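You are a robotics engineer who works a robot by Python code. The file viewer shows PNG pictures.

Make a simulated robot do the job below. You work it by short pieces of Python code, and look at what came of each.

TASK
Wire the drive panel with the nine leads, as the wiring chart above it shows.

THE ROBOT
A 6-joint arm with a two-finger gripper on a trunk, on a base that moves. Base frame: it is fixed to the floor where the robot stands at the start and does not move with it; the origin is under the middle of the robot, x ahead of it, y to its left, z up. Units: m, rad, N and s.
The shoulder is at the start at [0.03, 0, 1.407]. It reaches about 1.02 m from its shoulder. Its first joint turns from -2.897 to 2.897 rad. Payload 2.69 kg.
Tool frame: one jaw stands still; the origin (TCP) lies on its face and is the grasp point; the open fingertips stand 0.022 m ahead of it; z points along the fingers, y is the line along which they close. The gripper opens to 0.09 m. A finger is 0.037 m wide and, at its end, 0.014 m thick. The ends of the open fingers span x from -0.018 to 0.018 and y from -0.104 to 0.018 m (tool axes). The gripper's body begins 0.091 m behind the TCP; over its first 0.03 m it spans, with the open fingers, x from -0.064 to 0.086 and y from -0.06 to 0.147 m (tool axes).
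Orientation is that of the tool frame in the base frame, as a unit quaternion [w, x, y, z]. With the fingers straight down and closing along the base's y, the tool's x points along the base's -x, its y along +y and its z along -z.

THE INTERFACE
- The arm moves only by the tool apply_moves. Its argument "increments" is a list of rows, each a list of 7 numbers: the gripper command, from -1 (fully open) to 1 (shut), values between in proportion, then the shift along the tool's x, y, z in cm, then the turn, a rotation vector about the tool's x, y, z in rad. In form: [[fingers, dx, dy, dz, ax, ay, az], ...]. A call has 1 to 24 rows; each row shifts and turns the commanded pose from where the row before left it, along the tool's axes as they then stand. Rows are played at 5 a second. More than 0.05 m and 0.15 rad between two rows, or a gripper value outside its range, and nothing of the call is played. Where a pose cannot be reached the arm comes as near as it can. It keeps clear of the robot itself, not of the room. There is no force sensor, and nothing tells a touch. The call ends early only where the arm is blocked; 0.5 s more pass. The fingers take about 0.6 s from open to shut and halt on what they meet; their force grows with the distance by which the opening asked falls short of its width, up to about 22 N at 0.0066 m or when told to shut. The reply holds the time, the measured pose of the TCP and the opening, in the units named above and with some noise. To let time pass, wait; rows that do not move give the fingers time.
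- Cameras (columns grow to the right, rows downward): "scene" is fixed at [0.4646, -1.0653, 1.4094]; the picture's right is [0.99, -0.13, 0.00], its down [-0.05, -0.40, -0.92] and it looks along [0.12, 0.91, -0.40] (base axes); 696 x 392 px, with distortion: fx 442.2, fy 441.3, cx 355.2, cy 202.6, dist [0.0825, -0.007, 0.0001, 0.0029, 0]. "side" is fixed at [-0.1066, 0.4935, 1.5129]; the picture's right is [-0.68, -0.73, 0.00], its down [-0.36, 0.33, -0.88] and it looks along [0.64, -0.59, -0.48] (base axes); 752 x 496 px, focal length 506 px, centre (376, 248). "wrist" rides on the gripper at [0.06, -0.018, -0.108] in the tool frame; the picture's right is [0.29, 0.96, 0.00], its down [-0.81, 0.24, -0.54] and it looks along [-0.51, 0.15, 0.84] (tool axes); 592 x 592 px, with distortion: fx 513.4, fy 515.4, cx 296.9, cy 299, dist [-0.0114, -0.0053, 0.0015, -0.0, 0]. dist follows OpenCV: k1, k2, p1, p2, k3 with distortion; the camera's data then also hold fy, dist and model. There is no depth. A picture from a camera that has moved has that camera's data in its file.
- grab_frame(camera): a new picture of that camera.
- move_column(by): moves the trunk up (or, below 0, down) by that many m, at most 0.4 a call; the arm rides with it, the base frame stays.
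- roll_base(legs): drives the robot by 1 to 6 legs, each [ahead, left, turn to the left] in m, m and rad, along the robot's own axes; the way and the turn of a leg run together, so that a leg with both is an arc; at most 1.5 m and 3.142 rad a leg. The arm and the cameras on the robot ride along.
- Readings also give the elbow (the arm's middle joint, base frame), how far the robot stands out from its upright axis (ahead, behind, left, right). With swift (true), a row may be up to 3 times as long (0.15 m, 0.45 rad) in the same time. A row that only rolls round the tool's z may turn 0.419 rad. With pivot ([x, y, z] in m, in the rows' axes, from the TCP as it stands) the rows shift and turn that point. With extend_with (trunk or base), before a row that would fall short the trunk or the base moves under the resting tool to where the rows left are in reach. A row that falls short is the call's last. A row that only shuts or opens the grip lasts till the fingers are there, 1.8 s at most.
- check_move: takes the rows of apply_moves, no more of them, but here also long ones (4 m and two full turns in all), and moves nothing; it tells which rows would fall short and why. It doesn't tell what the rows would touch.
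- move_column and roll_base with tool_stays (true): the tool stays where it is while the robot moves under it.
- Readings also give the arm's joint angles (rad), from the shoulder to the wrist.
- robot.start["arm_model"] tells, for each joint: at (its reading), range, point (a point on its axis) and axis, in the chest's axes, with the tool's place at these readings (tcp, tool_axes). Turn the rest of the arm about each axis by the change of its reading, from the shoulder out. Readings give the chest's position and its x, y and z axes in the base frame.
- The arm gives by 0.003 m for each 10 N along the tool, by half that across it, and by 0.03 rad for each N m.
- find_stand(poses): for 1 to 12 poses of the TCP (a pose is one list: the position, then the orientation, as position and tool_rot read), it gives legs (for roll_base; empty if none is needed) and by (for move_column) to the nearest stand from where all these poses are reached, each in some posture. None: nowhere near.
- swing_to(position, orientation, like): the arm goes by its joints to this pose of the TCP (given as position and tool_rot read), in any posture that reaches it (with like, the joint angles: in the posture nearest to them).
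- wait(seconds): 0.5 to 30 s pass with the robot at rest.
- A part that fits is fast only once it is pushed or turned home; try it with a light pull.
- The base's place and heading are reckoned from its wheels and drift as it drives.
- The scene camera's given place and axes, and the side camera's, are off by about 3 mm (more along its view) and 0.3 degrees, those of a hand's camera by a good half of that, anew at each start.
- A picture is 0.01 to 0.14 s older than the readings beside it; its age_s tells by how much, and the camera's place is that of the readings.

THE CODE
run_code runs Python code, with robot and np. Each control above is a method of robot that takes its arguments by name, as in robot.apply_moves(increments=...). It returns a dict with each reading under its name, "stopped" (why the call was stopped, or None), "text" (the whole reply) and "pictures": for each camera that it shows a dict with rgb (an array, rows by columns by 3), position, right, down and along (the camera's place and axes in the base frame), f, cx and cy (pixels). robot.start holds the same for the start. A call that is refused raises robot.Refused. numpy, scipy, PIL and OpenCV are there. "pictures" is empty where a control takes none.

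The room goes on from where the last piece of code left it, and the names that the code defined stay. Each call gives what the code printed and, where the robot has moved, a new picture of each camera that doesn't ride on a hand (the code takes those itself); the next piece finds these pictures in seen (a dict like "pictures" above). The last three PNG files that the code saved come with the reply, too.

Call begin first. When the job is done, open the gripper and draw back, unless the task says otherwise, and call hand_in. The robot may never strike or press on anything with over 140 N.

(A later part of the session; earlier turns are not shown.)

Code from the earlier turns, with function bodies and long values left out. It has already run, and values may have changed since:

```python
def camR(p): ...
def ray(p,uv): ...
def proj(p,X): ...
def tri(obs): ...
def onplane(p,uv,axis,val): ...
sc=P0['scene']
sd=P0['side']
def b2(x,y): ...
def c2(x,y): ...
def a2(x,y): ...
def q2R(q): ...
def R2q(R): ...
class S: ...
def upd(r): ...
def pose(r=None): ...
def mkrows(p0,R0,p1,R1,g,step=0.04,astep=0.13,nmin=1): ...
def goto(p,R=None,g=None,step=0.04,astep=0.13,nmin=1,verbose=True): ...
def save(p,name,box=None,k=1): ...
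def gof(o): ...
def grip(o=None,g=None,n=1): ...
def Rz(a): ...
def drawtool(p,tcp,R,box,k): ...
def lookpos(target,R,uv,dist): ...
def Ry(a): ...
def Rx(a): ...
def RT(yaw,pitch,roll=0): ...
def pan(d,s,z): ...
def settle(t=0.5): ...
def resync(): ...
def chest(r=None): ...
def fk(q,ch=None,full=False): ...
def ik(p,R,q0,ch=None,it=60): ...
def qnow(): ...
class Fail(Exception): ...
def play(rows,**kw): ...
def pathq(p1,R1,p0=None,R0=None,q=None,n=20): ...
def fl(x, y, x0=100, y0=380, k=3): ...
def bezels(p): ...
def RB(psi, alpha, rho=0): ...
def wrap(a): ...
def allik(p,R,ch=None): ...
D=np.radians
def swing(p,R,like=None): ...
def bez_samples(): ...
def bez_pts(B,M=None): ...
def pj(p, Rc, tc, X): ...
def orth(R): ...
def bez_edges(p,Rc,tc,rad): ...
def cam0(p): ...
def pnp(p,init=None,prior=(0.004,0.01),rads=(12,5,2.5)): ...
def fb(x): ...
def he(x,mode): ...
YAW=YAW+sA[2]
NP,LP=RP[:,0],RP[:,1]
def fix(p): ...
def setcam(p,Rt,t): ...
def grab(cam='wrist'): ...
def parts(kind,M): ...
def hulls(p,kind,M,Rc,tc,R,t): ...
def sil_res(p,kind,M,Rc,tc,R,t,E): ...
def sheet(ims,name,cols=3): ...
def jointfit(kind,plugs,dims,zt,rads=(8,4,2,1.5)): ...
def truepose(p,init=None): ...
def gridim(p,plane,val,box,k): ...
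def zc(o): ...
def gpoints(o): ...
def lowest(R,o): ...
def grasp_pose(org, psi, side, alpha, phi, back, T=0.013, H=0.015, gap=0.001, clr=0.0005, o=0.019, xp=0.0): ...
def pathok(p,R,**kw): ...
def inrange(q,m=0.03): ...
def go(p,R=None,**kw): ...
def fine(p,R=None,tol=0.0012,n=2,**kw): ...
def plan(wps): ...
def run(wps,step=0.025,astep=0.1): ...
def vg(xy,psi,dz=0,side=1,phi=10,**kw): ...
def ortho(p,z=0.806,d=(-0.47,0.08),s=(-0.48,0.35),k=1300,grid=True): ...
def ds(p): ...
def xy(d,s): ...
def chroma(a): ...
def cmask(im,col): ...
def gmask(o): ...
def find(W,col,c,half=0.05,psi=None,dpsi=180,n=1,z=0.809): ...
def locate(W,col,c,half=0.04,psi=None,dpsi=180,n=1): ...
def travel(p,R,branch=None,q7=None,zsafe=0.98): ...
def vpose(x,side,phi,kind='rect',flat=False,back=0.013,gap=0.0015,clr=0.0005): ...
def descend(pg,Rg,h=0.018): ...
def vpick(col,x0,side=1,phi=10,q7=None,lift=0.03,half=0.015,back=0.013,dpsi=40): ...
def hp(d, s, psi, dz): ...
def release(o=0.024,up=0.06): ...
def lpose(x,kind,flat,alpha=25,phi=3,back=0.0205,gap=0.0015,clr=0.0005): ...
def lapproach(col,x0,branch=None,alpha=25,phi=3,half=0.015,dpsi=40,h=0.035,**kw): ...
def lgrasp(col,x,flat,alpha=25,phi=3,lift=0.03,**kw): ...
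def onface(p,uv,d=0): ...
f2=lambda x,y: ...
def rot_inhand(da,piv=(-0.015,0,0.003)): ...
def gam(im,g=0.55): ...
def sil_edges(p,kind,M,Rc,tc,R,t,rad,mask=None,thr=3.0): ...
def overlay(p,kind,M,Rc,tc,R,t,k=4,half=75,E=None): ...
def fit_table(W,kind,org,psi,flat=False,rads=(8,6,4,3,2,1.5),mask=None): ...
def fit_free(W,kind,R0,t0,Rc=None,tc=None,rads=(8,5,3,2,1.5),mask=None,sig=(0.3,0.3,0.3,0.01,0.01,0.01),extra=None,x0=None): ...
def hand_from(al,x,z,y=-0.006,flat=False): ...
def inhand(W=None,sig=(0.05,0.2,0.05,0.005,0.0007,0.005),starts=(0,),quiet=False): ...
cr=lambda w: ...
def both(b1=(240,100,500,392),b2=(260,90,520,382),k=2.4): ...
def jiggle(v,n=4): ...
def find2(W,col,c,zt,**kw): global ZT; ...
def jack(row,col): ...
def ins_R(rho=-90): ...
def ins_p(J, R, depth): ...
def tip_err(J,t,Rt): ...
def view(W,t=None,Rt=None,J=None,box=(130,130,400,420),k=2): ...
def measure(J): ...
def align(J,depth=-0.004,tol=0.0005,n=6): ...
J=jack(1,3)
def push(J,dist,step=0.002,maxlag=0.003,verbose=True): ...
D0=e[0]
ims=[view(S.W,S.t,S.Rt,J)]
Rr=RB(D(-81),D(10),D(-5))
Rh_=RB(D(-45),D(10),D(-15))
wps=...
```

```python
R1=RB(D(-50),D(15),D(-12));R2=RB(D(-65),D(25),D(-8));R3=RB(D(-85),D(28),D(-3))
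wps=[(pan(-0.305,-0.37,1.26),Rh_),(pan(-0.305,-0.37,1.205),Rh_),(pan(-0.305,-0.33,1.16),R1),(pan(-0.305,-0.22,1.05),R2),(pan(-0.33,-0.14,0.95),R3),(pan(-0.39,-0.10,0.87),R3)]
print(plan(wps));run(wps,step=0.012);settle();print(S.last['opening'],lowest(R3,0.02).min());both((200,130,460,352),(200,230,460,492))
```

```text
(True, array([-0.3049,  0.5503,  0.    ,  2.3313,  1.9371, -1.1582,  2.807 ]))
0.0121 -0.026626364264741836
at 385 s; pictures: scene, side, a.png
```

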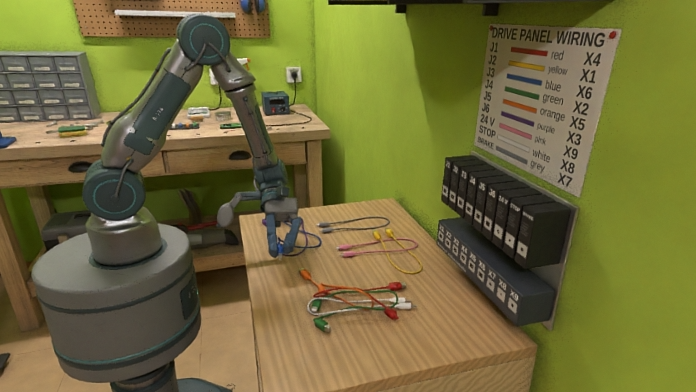

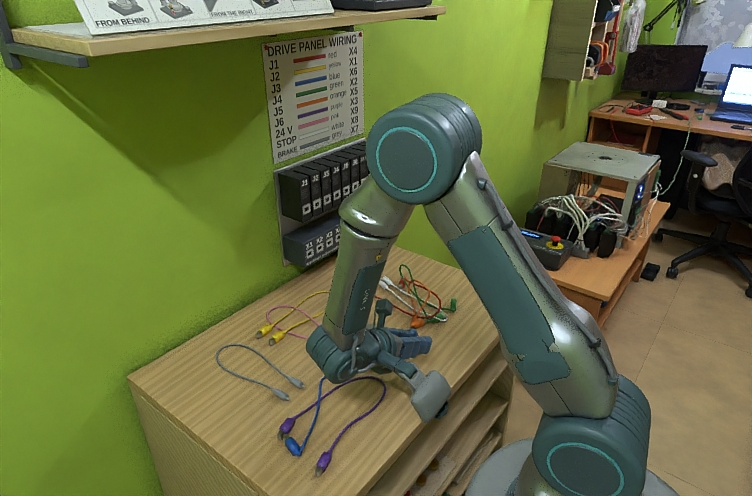

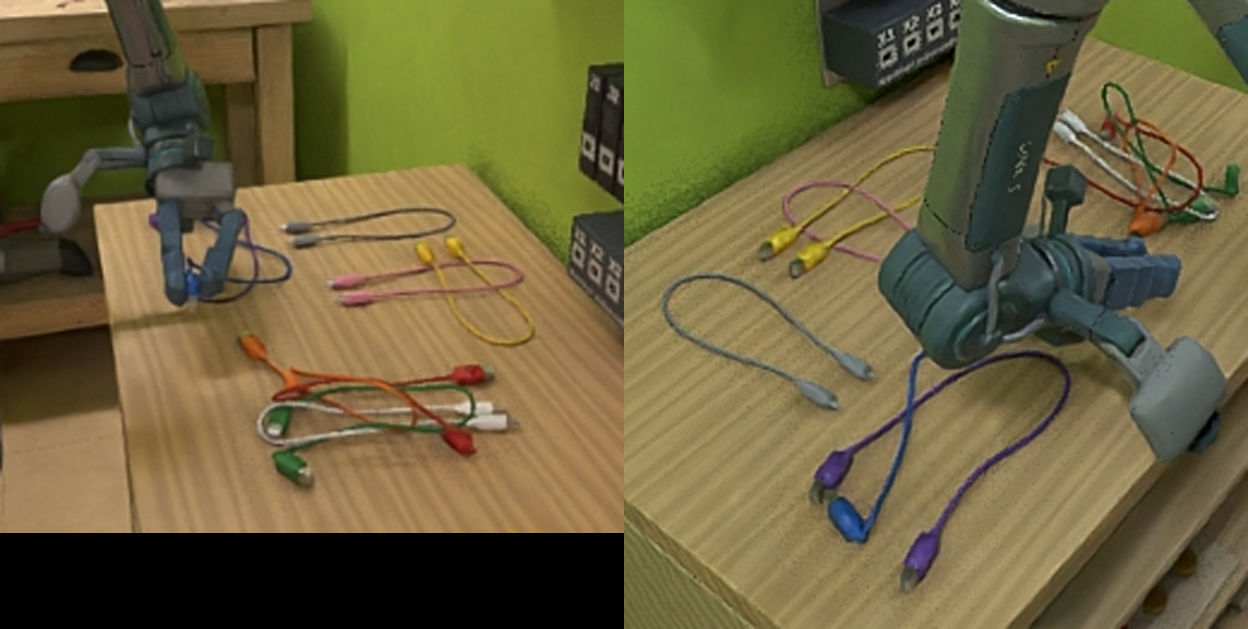

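```python
fine(pan(-0.39,-0.12,0.8+0.0266+0.002),R3,step=0.01,n=1);grip(0.022,n=3);go(S.cp+[0,0,0.06],step=0.015);grip(0.09)
R=RT(YAW,0);p=lookpos(pan(-0.22,0.10,0.81),R,(160,200),0.27);travel(p,R,branch=1);settle();W=grab()
save(ortho(W,0.81,(-0.36,-0.08),(-0.06,0.24),3600),'a.png')
```

```text
swung [ 0.5448 -0.2152  0.9804] [ 0.396  0.431  0.     1.627 -0.002  1.082 -0.559] 397.1
at 398 s; pictures: scene, side, a.png
```

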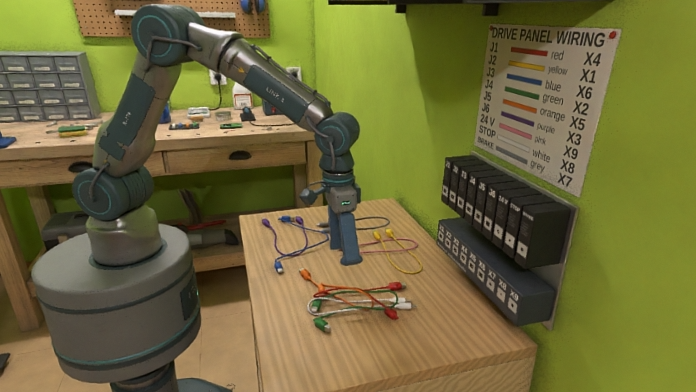

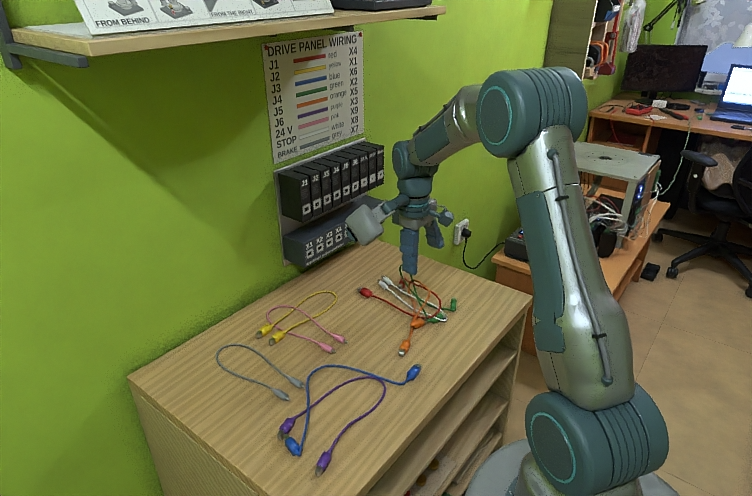

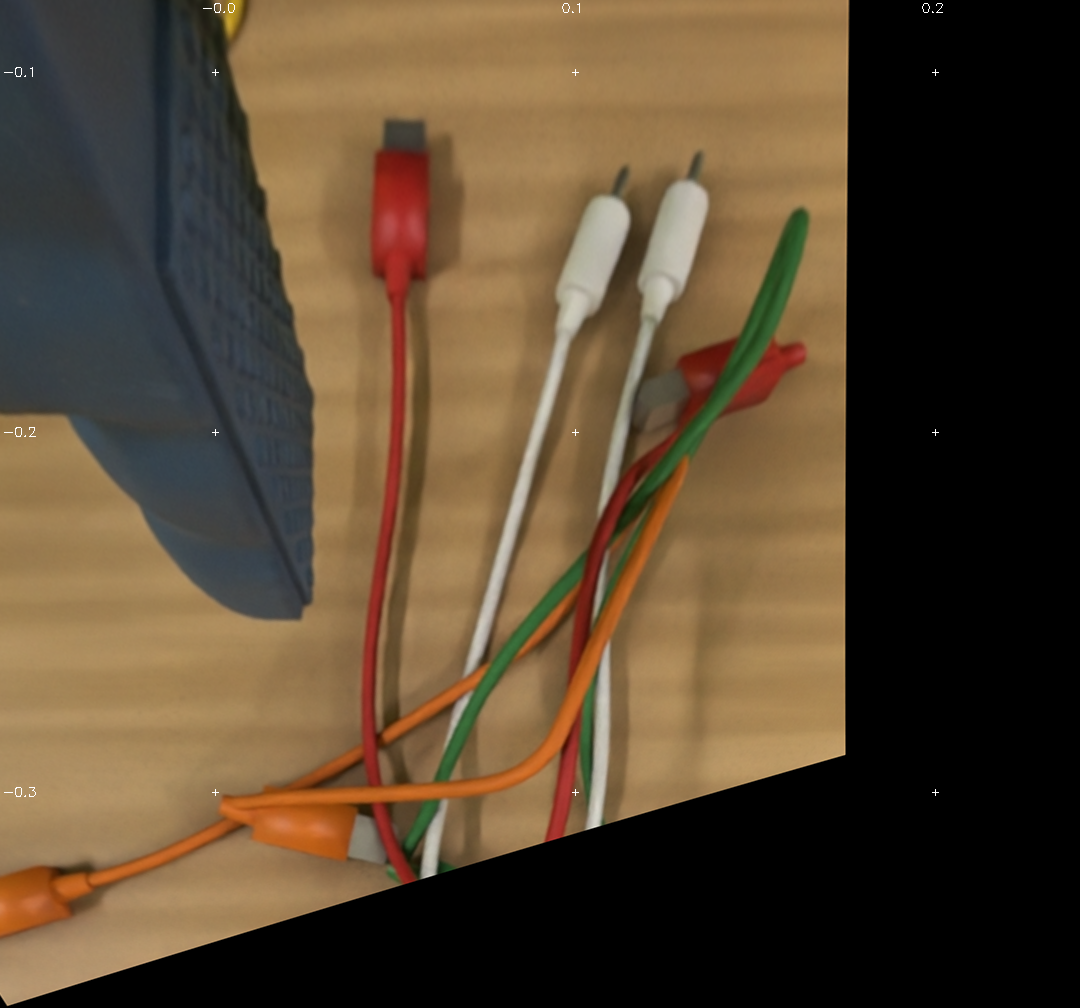

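```python
def heading(p): return np.arctan2(p[1],p[0]-0.03)
def carryR(p,tilt,dyaw=0):
    h=S.held;h0=heading(h['p']);h1=heading(p)
    return Rz(h1)@Ry(-D(tilt))@Rz(D(dyaw)-h0)@h['R']
def cw(d,s,z,tilt=None,dyaw=0):
    p=pan(d,s,z);tilt=np.interp(z,[0.95,1.28],[0,50]) if tilt is None else tilt
    return p,carryR(p,tilt,dyaw)
vpick('red',np.r_[xy(-0.122,0.052),YAW],side=1,phi=12)
run([cw(-0.2,0.05,0.98),cw(-0.26,0.06,1.1),cw(-0.27,0.06,1.17)],step=0.015);jiggle([0,0,0.025],4)
run([cw(-0.27,0.06,1.23)],step=0.015);jiggle([0,0,0.025],4);settle();print(S.last['opening'],qnow());both()
```

```text
red score 0.70 ds [-0.1239  0.0526] psi 6.1 flat [(72, 0.46), (125, 0.76)]
descend [ 2.2  0.7 -0.5]
opening 0.0142 0.0142 q [ 0.239  0.82   0.     1.323 -0.248  0.937  2.937]
Traceback (most recent call last):
  File "code65", line 10, in <module>
    run([cw(-0.2,0.05,0.98),cw(-0.26,0.06,1.1),cw(-0.27,0.06,1.17)],step=0.015);jiggle([0,0,0.025],4)
    ~~~^^^^^^^^^^^^^^^^^^^^^^^^^^^^^^^^^^^^^^^^^^^^^^^^^^^^^^^^^^^^^^^^^^^^^^^^
  File "code31", line 10, in run
    if not ok: raise Fail('plan not ok %s'%q)
               ^^^^^^^^^^^^^^^^^^^^^^^^^^^^^^
Fail: plan not ok [ 0.3171  0.1604  0.      1.7714 -0.3347  0.7717  3.0442]
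at 416 s; pictures: scene, side, a.png
```

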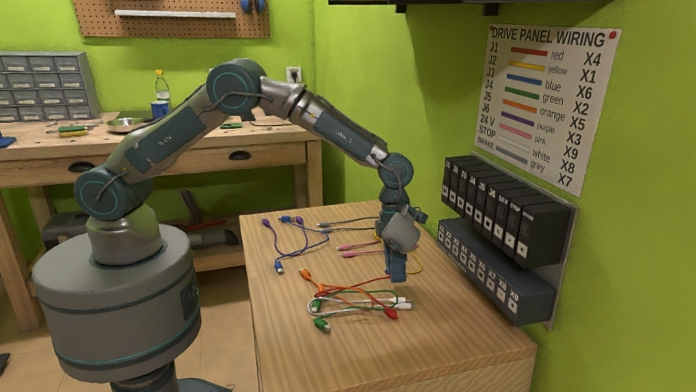

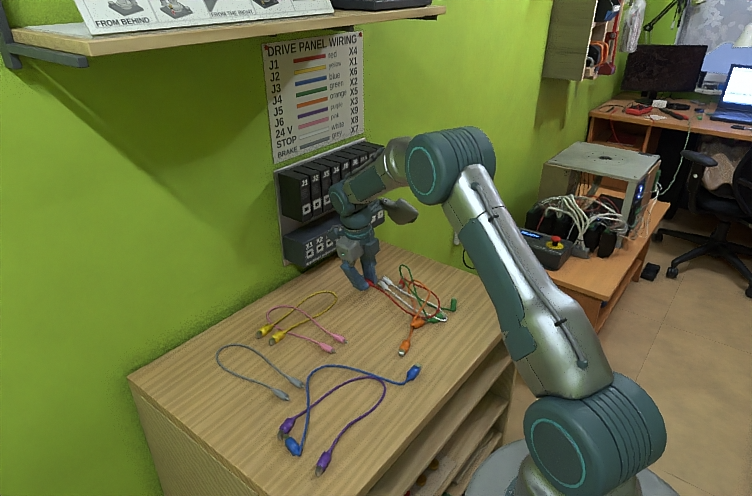

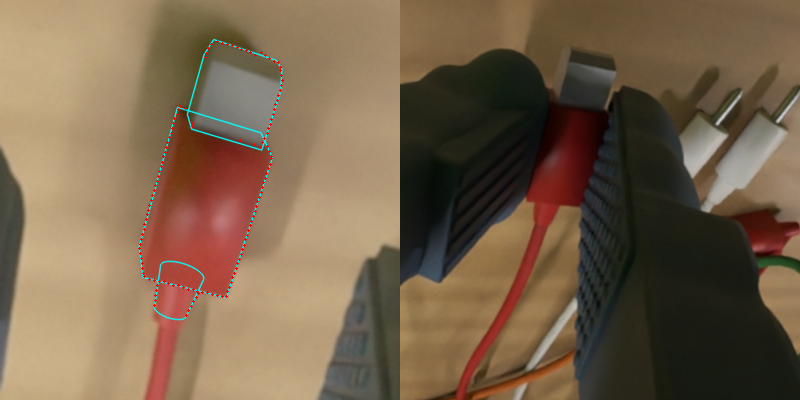

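```python
run([cw(-0.2,0.05,0.98,dyaw=40),cw(-0.26,0.06,1.1,dyaw=60),cw(-0.27,0.06,1.17,dyaw=60)],step=0.015);jiggle([0,0,0.025],4)
run([cw(-0.27,0.06,1.23,dyaw=60)],step=0.015);jiggle([0,0,0.025],4);settle();print(S.last['opening'],qnow());both()
```

```text
0.0142 [ 0.407 -0.101  0.     1.902 -0.082  0.393  1.758]
at 427 s; pictures: scene, side, a.png
```

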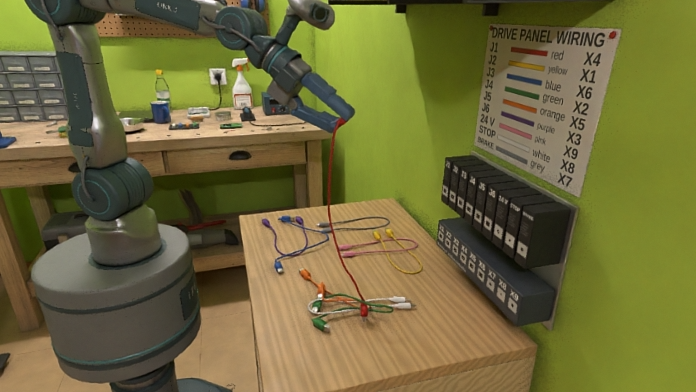

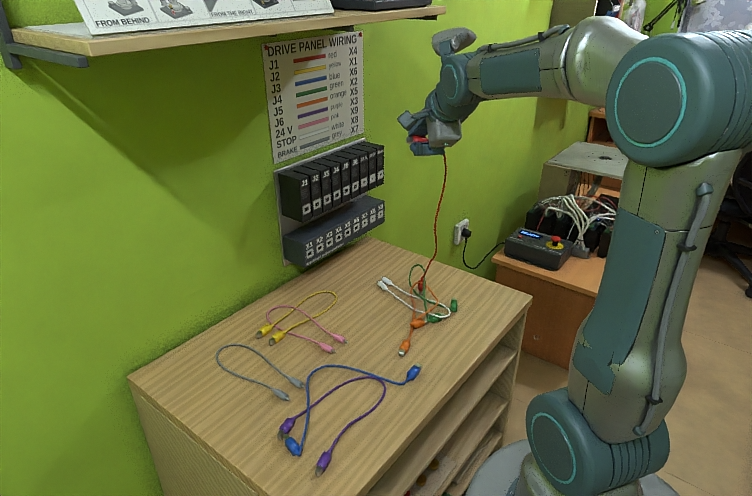

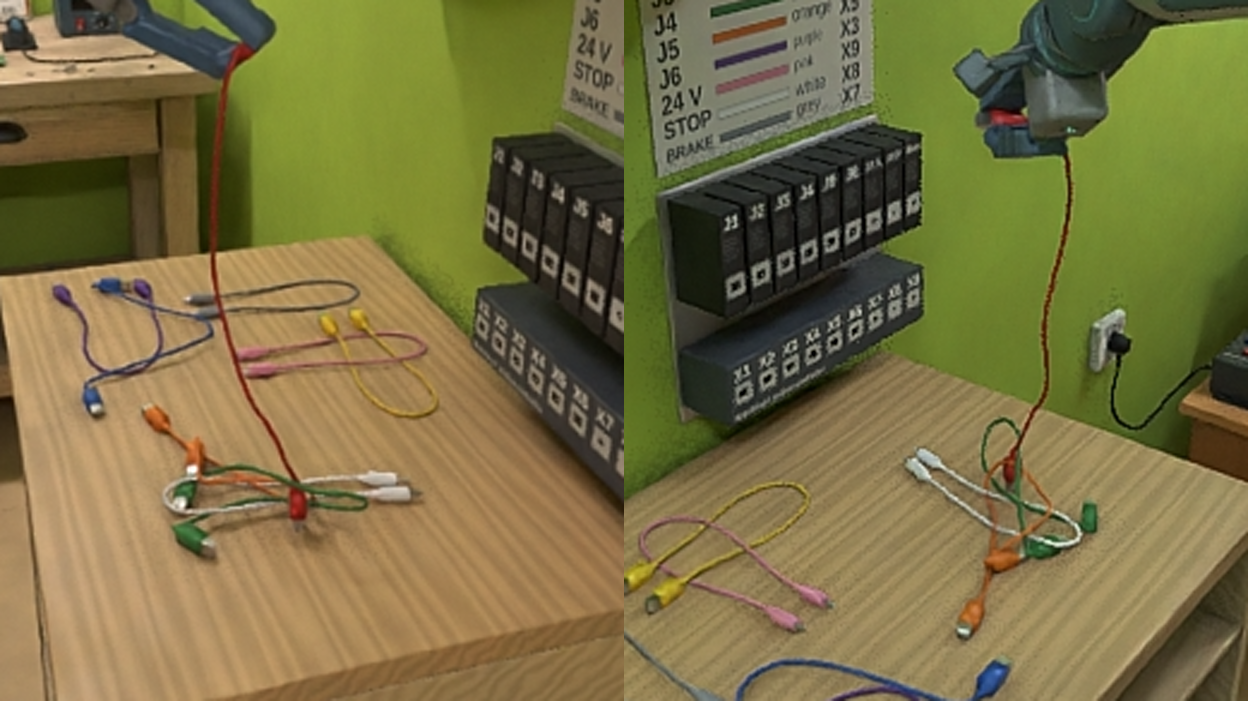

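```python
run([cw(-0.27,0.06,1.29,tilt=45,dyaw=60)],step=0.015);jiggle([0,0,0.02],3)
run([cw(-0.27,-0.15,1.29,tilt=45,dyaw=60),cw(-0.22,-0.39,1.27,tilt=45,dyaw=60)],step=0.015);robot.wait(seconds=2);settle();print(S.last['opening'],qnow());both((200,40,460,352),(130,140,390,452))
```

```text
0.0142 [-0.442 -0.183  0.     1.892 -0.091  0.443  1.768]
at 442 s; pictures: scene, side, a.png
```

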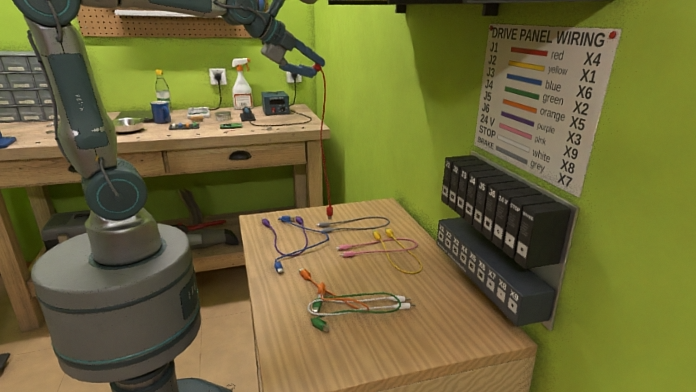

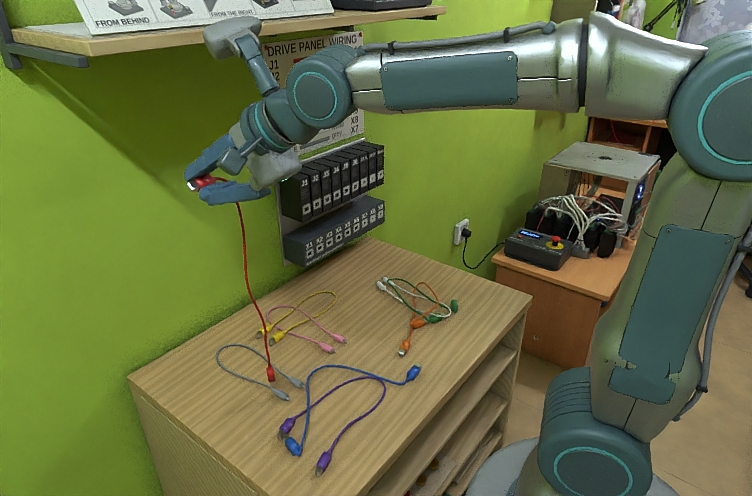

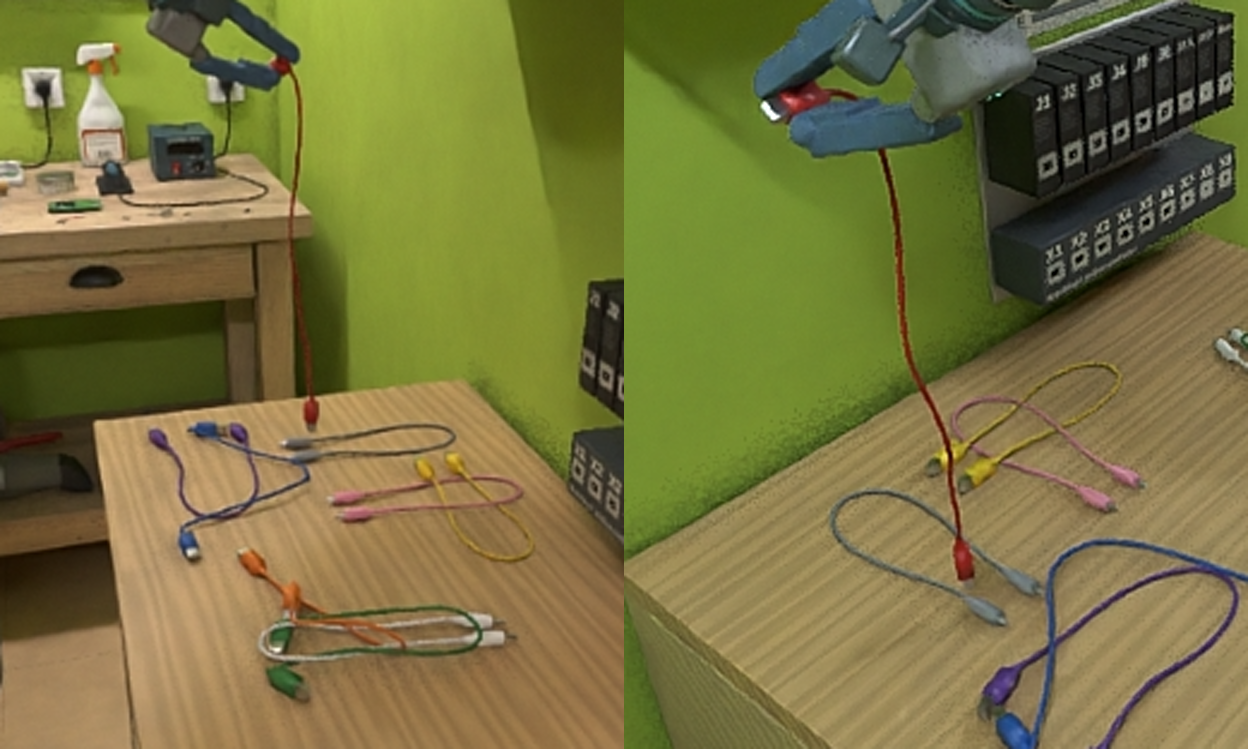

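```python
def t2(a,b):
    X,e=tri([(sc,a),(sd,b)]);return np.r_[ds(X),X[2]].round(3),np.round(e,1)
print(t2((329.5,212),(270.7,374)),t2((322,150),(247,287)),t2((323,75),(238,195)))
run([cw(-0.20,-0.42,1.27,tilt=45,dyaw=8)],step=0.015);robot.wait(seconds=1)
run([cw(-0.20,-0.42,1.21,tilt=40,dyaw=8),cw(-0.16,-0.41,1.12,dyaw=8),cw(-0.13,-0.41,1.03,dyaw=8)],step=0.012);settle();both((200,100,460,352),(100,220,360,472))
```

```text
(array([-0.206, -0.317,  0.848]), array([0.4, 0.6])) (array([-0.212, -0.34 ,  1.046]), array([4. , 7.1])) (array([-0.215, -0.344,  1.234]), array([4.7, 8.6]))
Traceback (most recent call last):
  File "code68", line 5, in <module>
    run([cw(-0.20,-0.42,1.27,tilt=45,dyaw=8)],step=0.015);robot.wait(seconds=1)
    ~~~^^^^^^^^^^^^^^^^^^^^^^^^^^^^^^^^^^^^^^^^^^^^^^^^^^
  File "code31", line 10, in run
    if not ok: raise Fail('plan not ok %s'%q)
               ^^^^^^^^^^^^^^^^^^^^^^^^^^^^^^
Fail: plan not ok [-0.5584 -0.0708  0.      1.744  -0.4332  0.6289  2.9958]
at 442 s; pictures: none, as the robot has not moved
```

```python
run([cw(-0.18,-0.435,1.27,tilt=40,dyaw=18)],step=0.015);robot.wait(seconds=1)
run([cw(-0.18,-0.435,1.21,tilt=35,dyaw=18),cw(-0.14,-0.43,1.12,dyaw=18),cw(-0.12,-0.42,1.03,dyaw=18)],step=0.012);settle();both((200,100,460,352),(100,220,360,472))
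```

```text
at 451 s; pictures: scene, side, a.png
```

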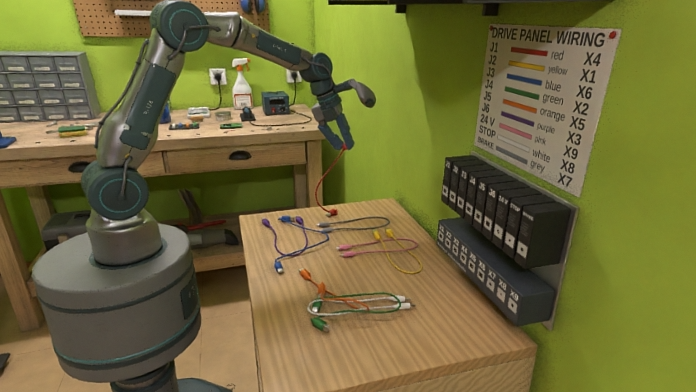

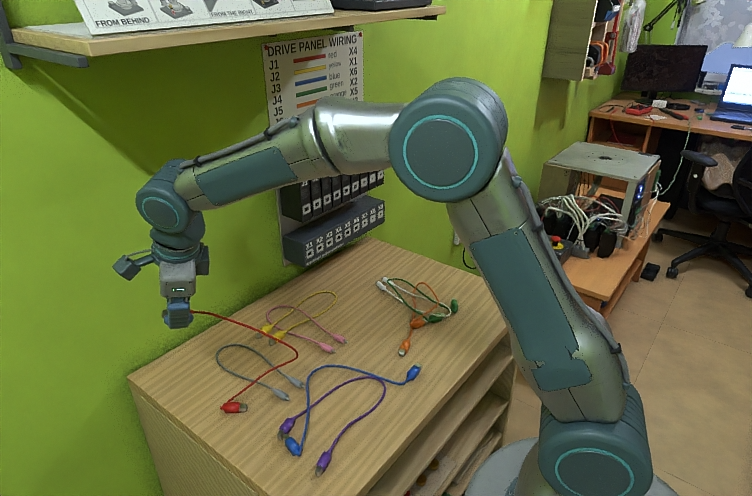

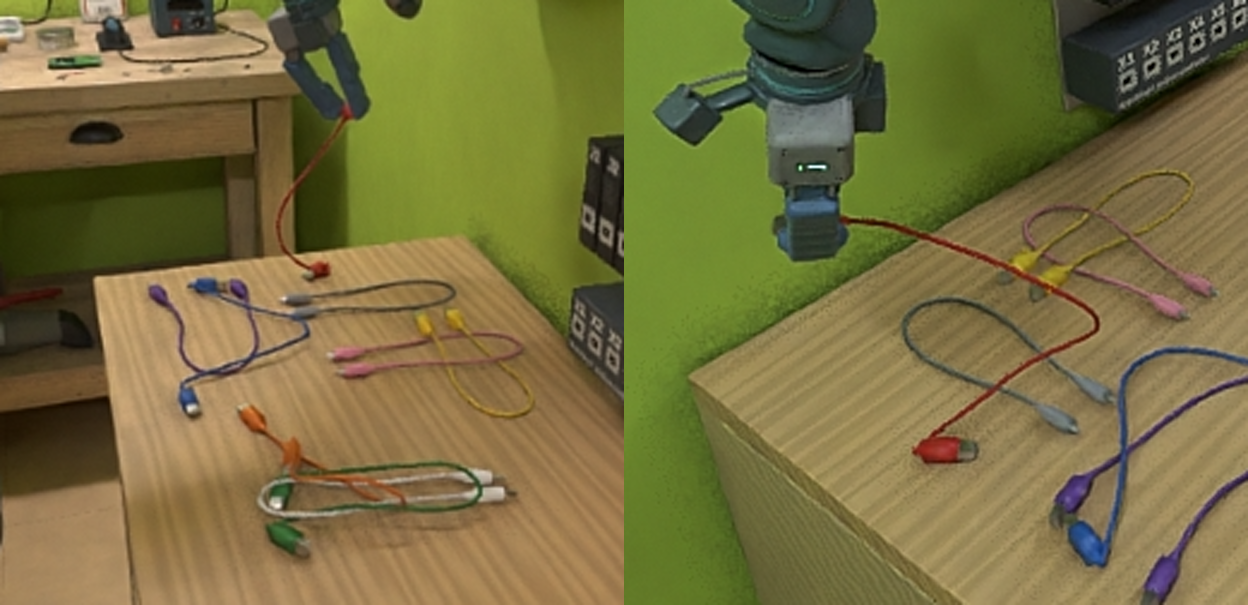

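```python
h=S.held
run([cw(-0.11,-0.42,1.0,dyaw=70),hp(-0.11,-0.43,150,0.13),hp(-0.11,-0.43,175,0.06),hp(-0.11,-0.425,175,0.002)],step=0.012);release(0.025)
R=RT(YAW,0);grip(0.09);p=lookpos(pan(-0.23,0.10,0.81),R,(150,230),0.29);travel(p,R,branch=1);settle();W=grab()
save(ortho(W,0.81,(-0.38,-0.08),(-0.07,0.23),3300),'a.png');save(ortho(grab('side'),s=(-0.48,0.05),k=1400),'b.png')
```

```text
at 466 s; pictures: scene, side, a.png, b.png
```

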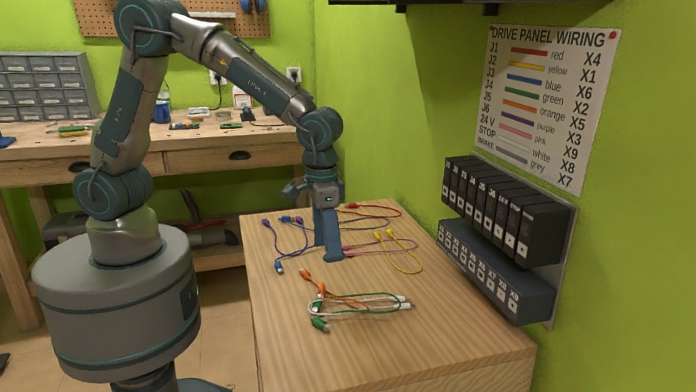

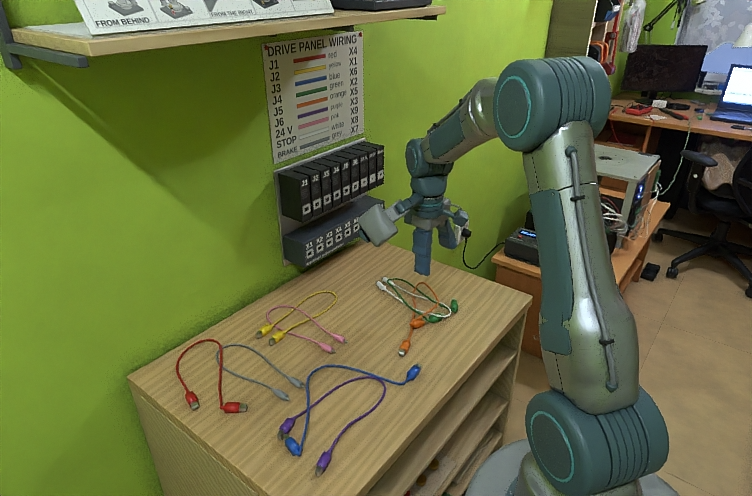

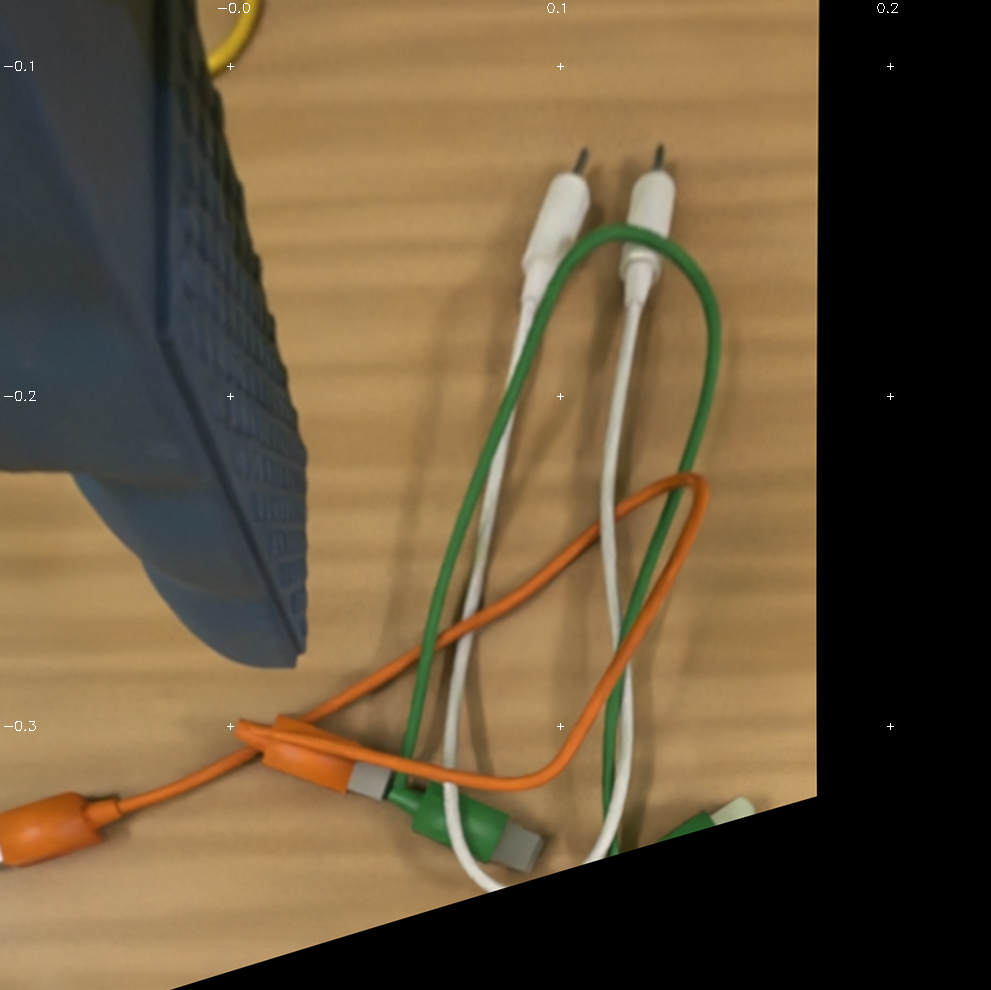

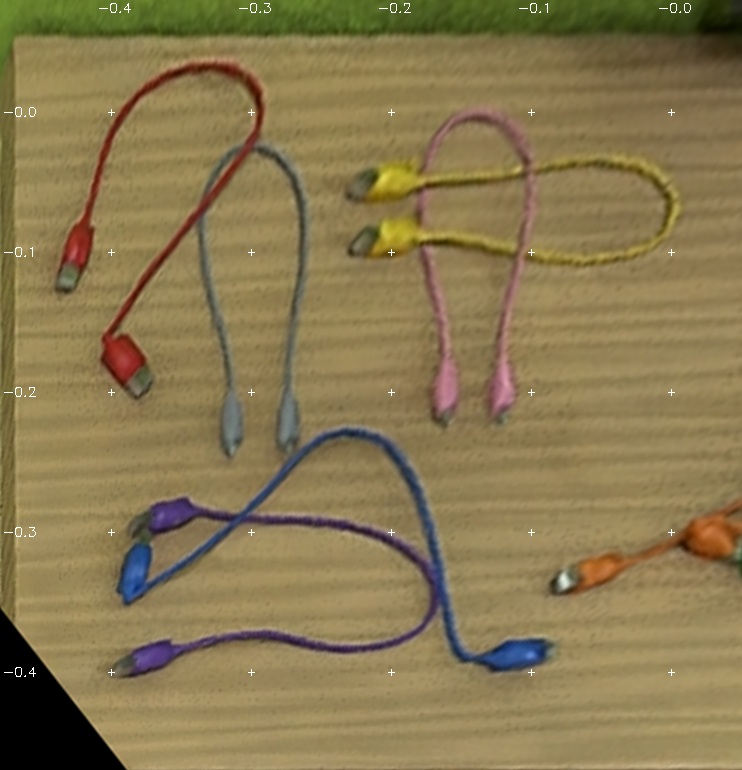

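```python
vpick('orange',np.r_[xy(-0.338,-0.072),D(9+107)],side=1,phi=10,half=0.025)
run([cw(-0.3,0.0,0.98),cw(-0.27,0.06,1.1),cw(-0.27,0.07,1.17)],step=0.015);jiggle([0,0,0.025],4)
run([cw(-0.27,0.07,1.23,tilt=38)],step=0.015);jiggle([0,0,0.025],4);settle();print(S.last['opening'],qnow());both()
```

```text
orange score 1.12 ds [-0.335  -0.0712] psi 116.7 flat [(64, 0.41), (129, 0.8)]
descend [-0.3  0.2 -0.7]
opening 0.014 0.014 q [0.326 0.365 0.    2.168 0.264 0.503 0.555]
0.0138 [ 0.503 -0.031  0.     1.756  0.276  0.649  0.581]
at 493 s; pictures: scene, side, a.png
```

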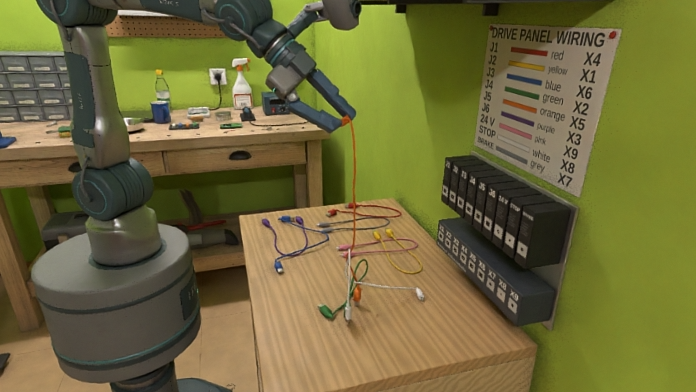

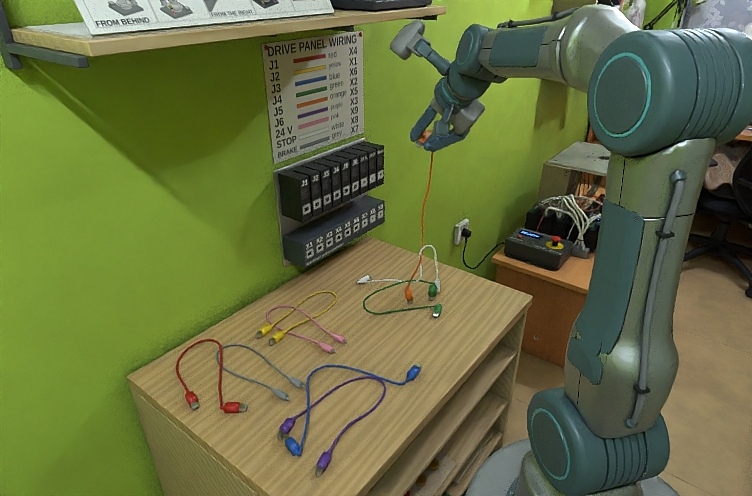

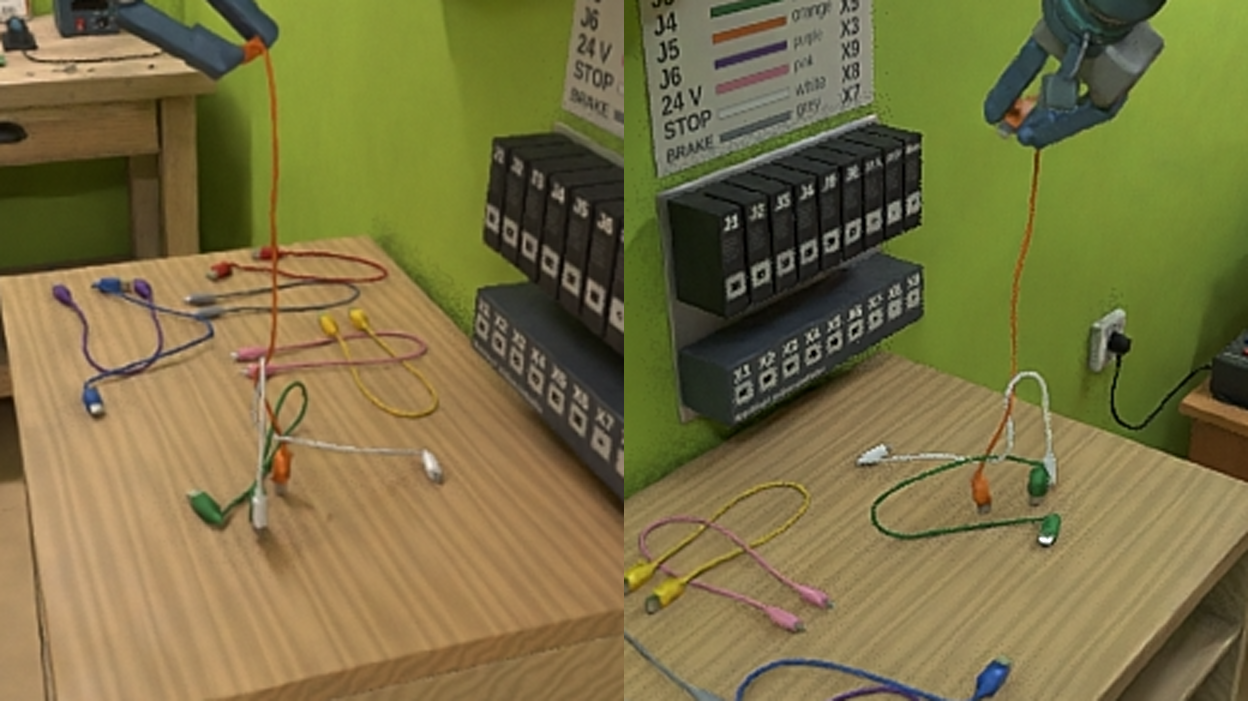

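```python
run([cw(-0.29,0.06,1.29,tilt=40)],step=0.015);jiggle([0,0,0.025],4)
run([cw(-0.29,-0.04,1.29,tilt=40)],step=0.015);robot.wait(seconds=1.5);settle();print(S.last['opening'],qnow());both()
```

```text
0.0138 [ 0.354 -0.223  0.     1.794  0.255  0.766  0.613]
at 501 s; pictures: scene, side, a.png
```

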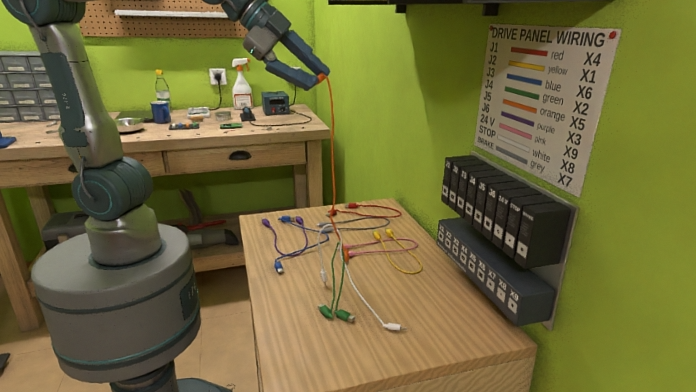

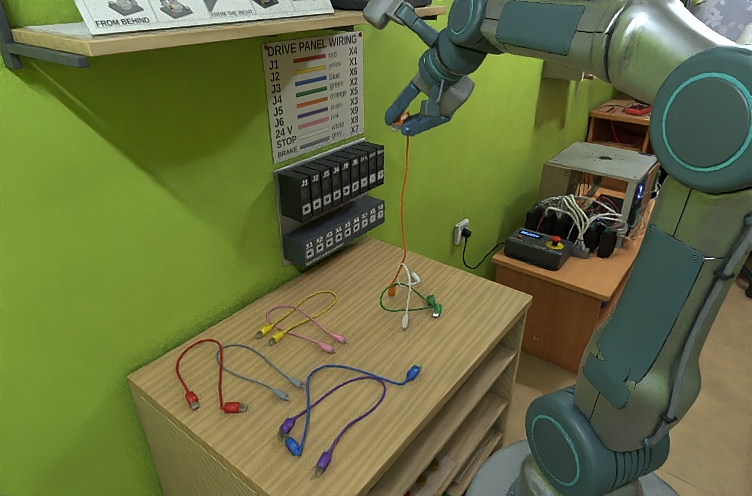

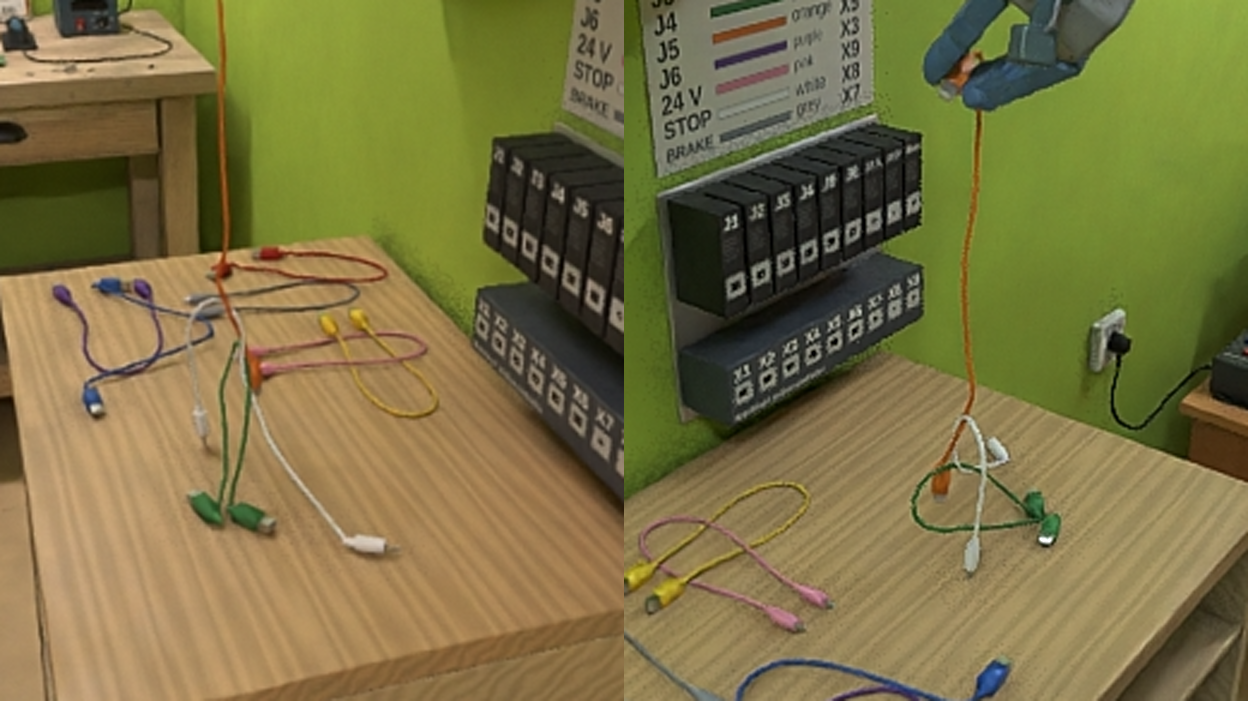

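```python
run([cw(-0.29,0.0,1.28,tilt=40)],step=0.015);jiggle([0,0,0.04],5);jiggle(NP*0.03,3);robot.wait(seconds=1.5);settle();print(S.last['opening'],qnow());both()
```

```text
0.0138 [ 0.429 -0.176  0.     1.778  0.272  0.737  0.588]
at 510 s; pictures: scene, side, a.png
```

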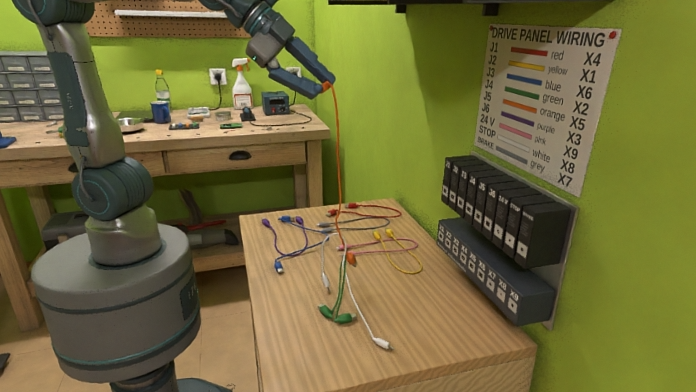

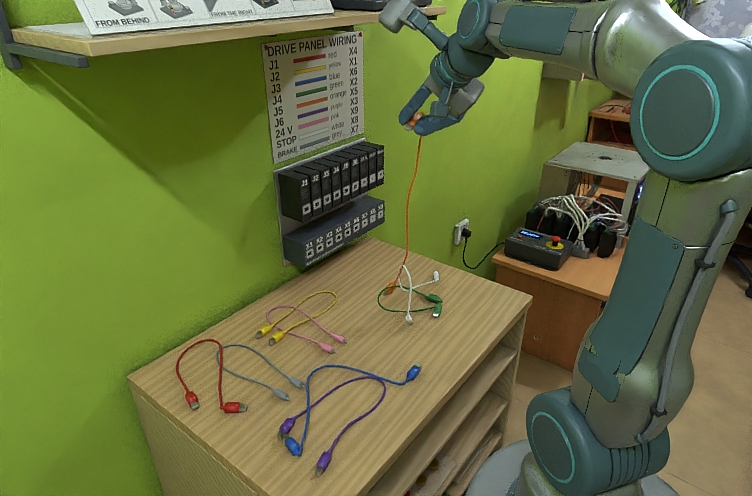

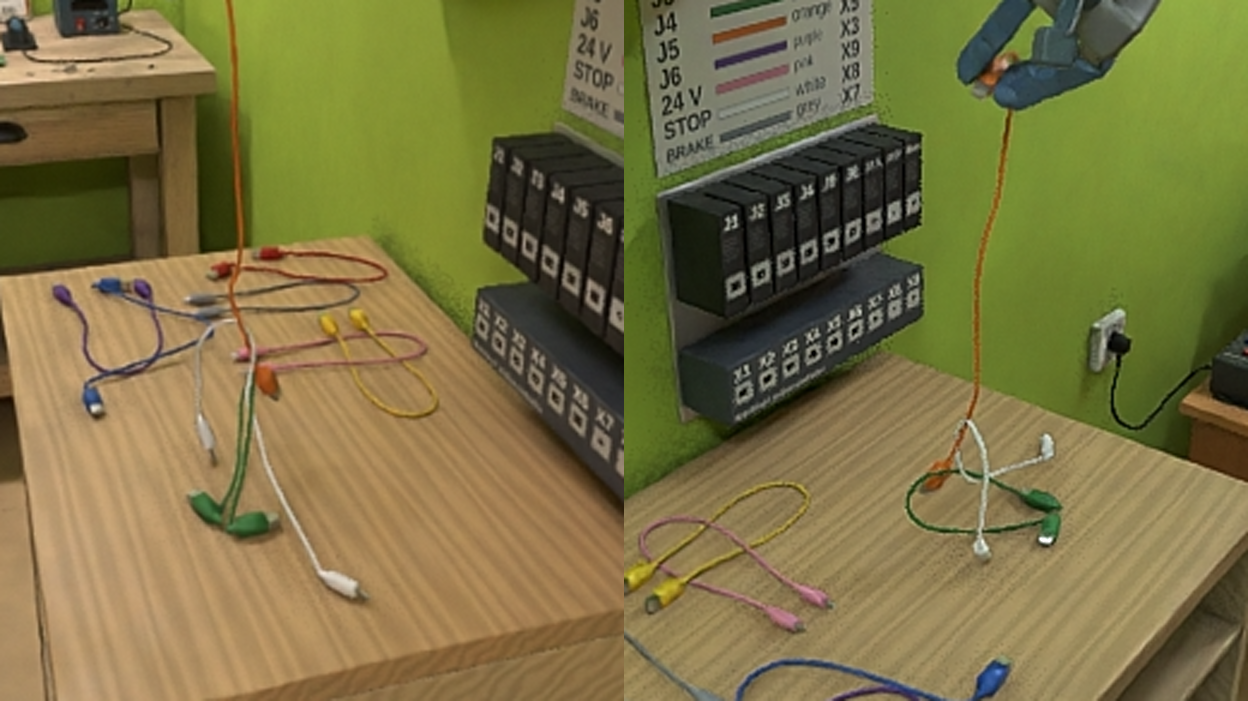

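```python
run([cw(-0.29,0.04,1.16,tilt=25),cw(-0.39,0.05,1.16,tilt=15)],step=0.015);jiggle([0,0,0.02],3)
run([cw(-0.40,0.02,1.22,tilt=15)],step=0.012);jiggle([0,0,0.025],3);settle();print(S.last['opening'],qnow());both()
```

```text
0.0138 [ 0.595 -0.166  0.     1.772  0.169  1.161  0.696]
at 520 s; pictures: scene, side, a.png
```

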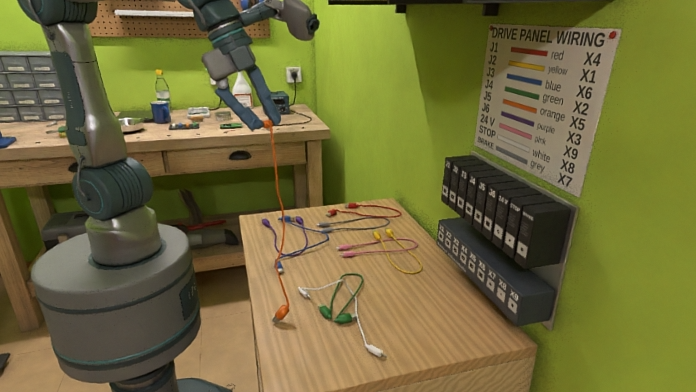

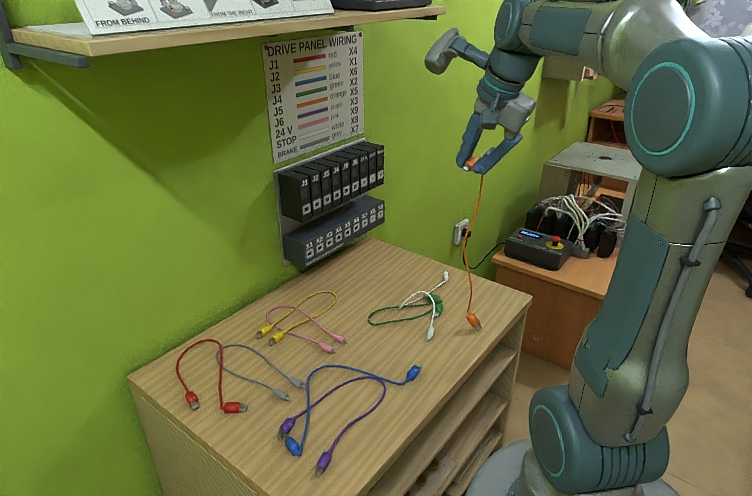

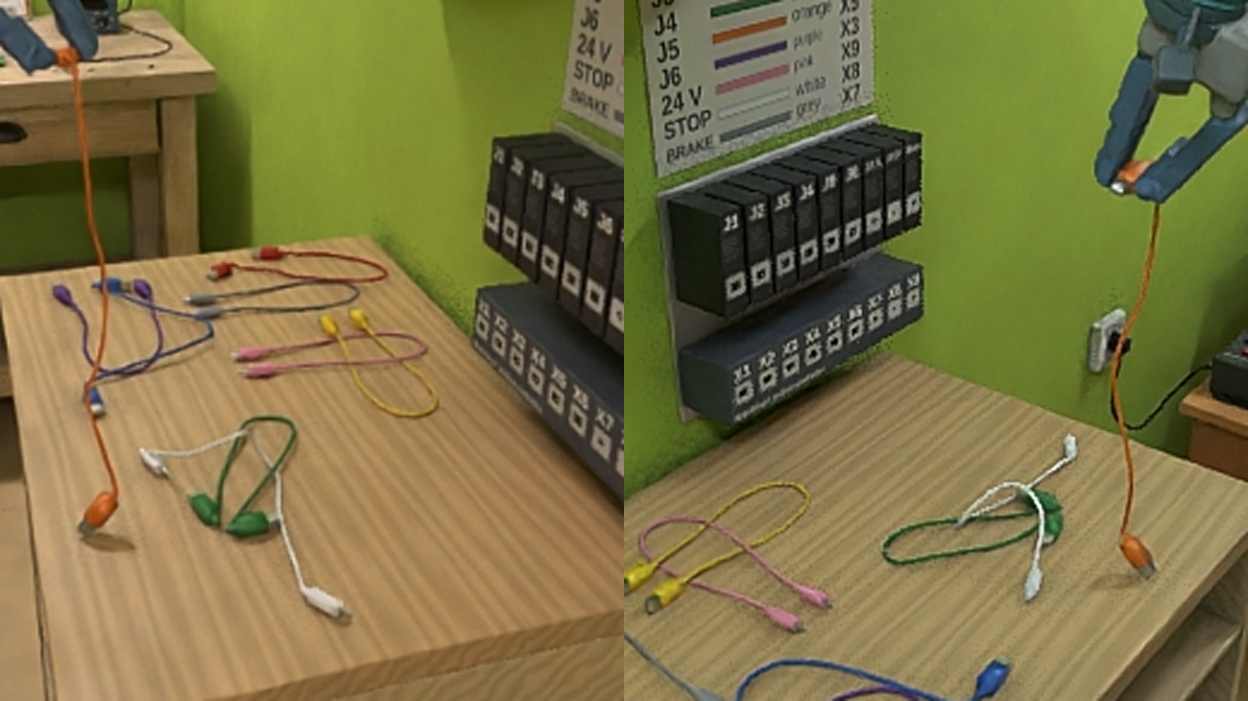

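```python
run([cw(-0.38,0.0,1.25,tilt=20),cw(-0.37,-0.09,1.25,tilt=20)],step=0.015);robot.wait(seconds=1)
run([cw(-0.37,-0.09,1.20,tilt=20),cw(-0.29,-0.08,1.10,tilt=15,dyaw=-40),hp(-0.17,-0.06,30,0.13),hp(-0.125,-0.055,15,0.04),hp(-0.125,-0.055,15,0.002)],step=0.012);release(0.025)
R=RT(YAW,0);grip(0.09);p=lookpos(pan(-0.27,0.10,0.81),R,(150,270),0.31);travel(p,R,branch=1);settle();W=grab()
save(ortho(W,0.81,(-0.42,-0.10),(-0.1,0.28),2600),'a.png')
```

```text
at 544 s; pictures: scene, side, a.png
```

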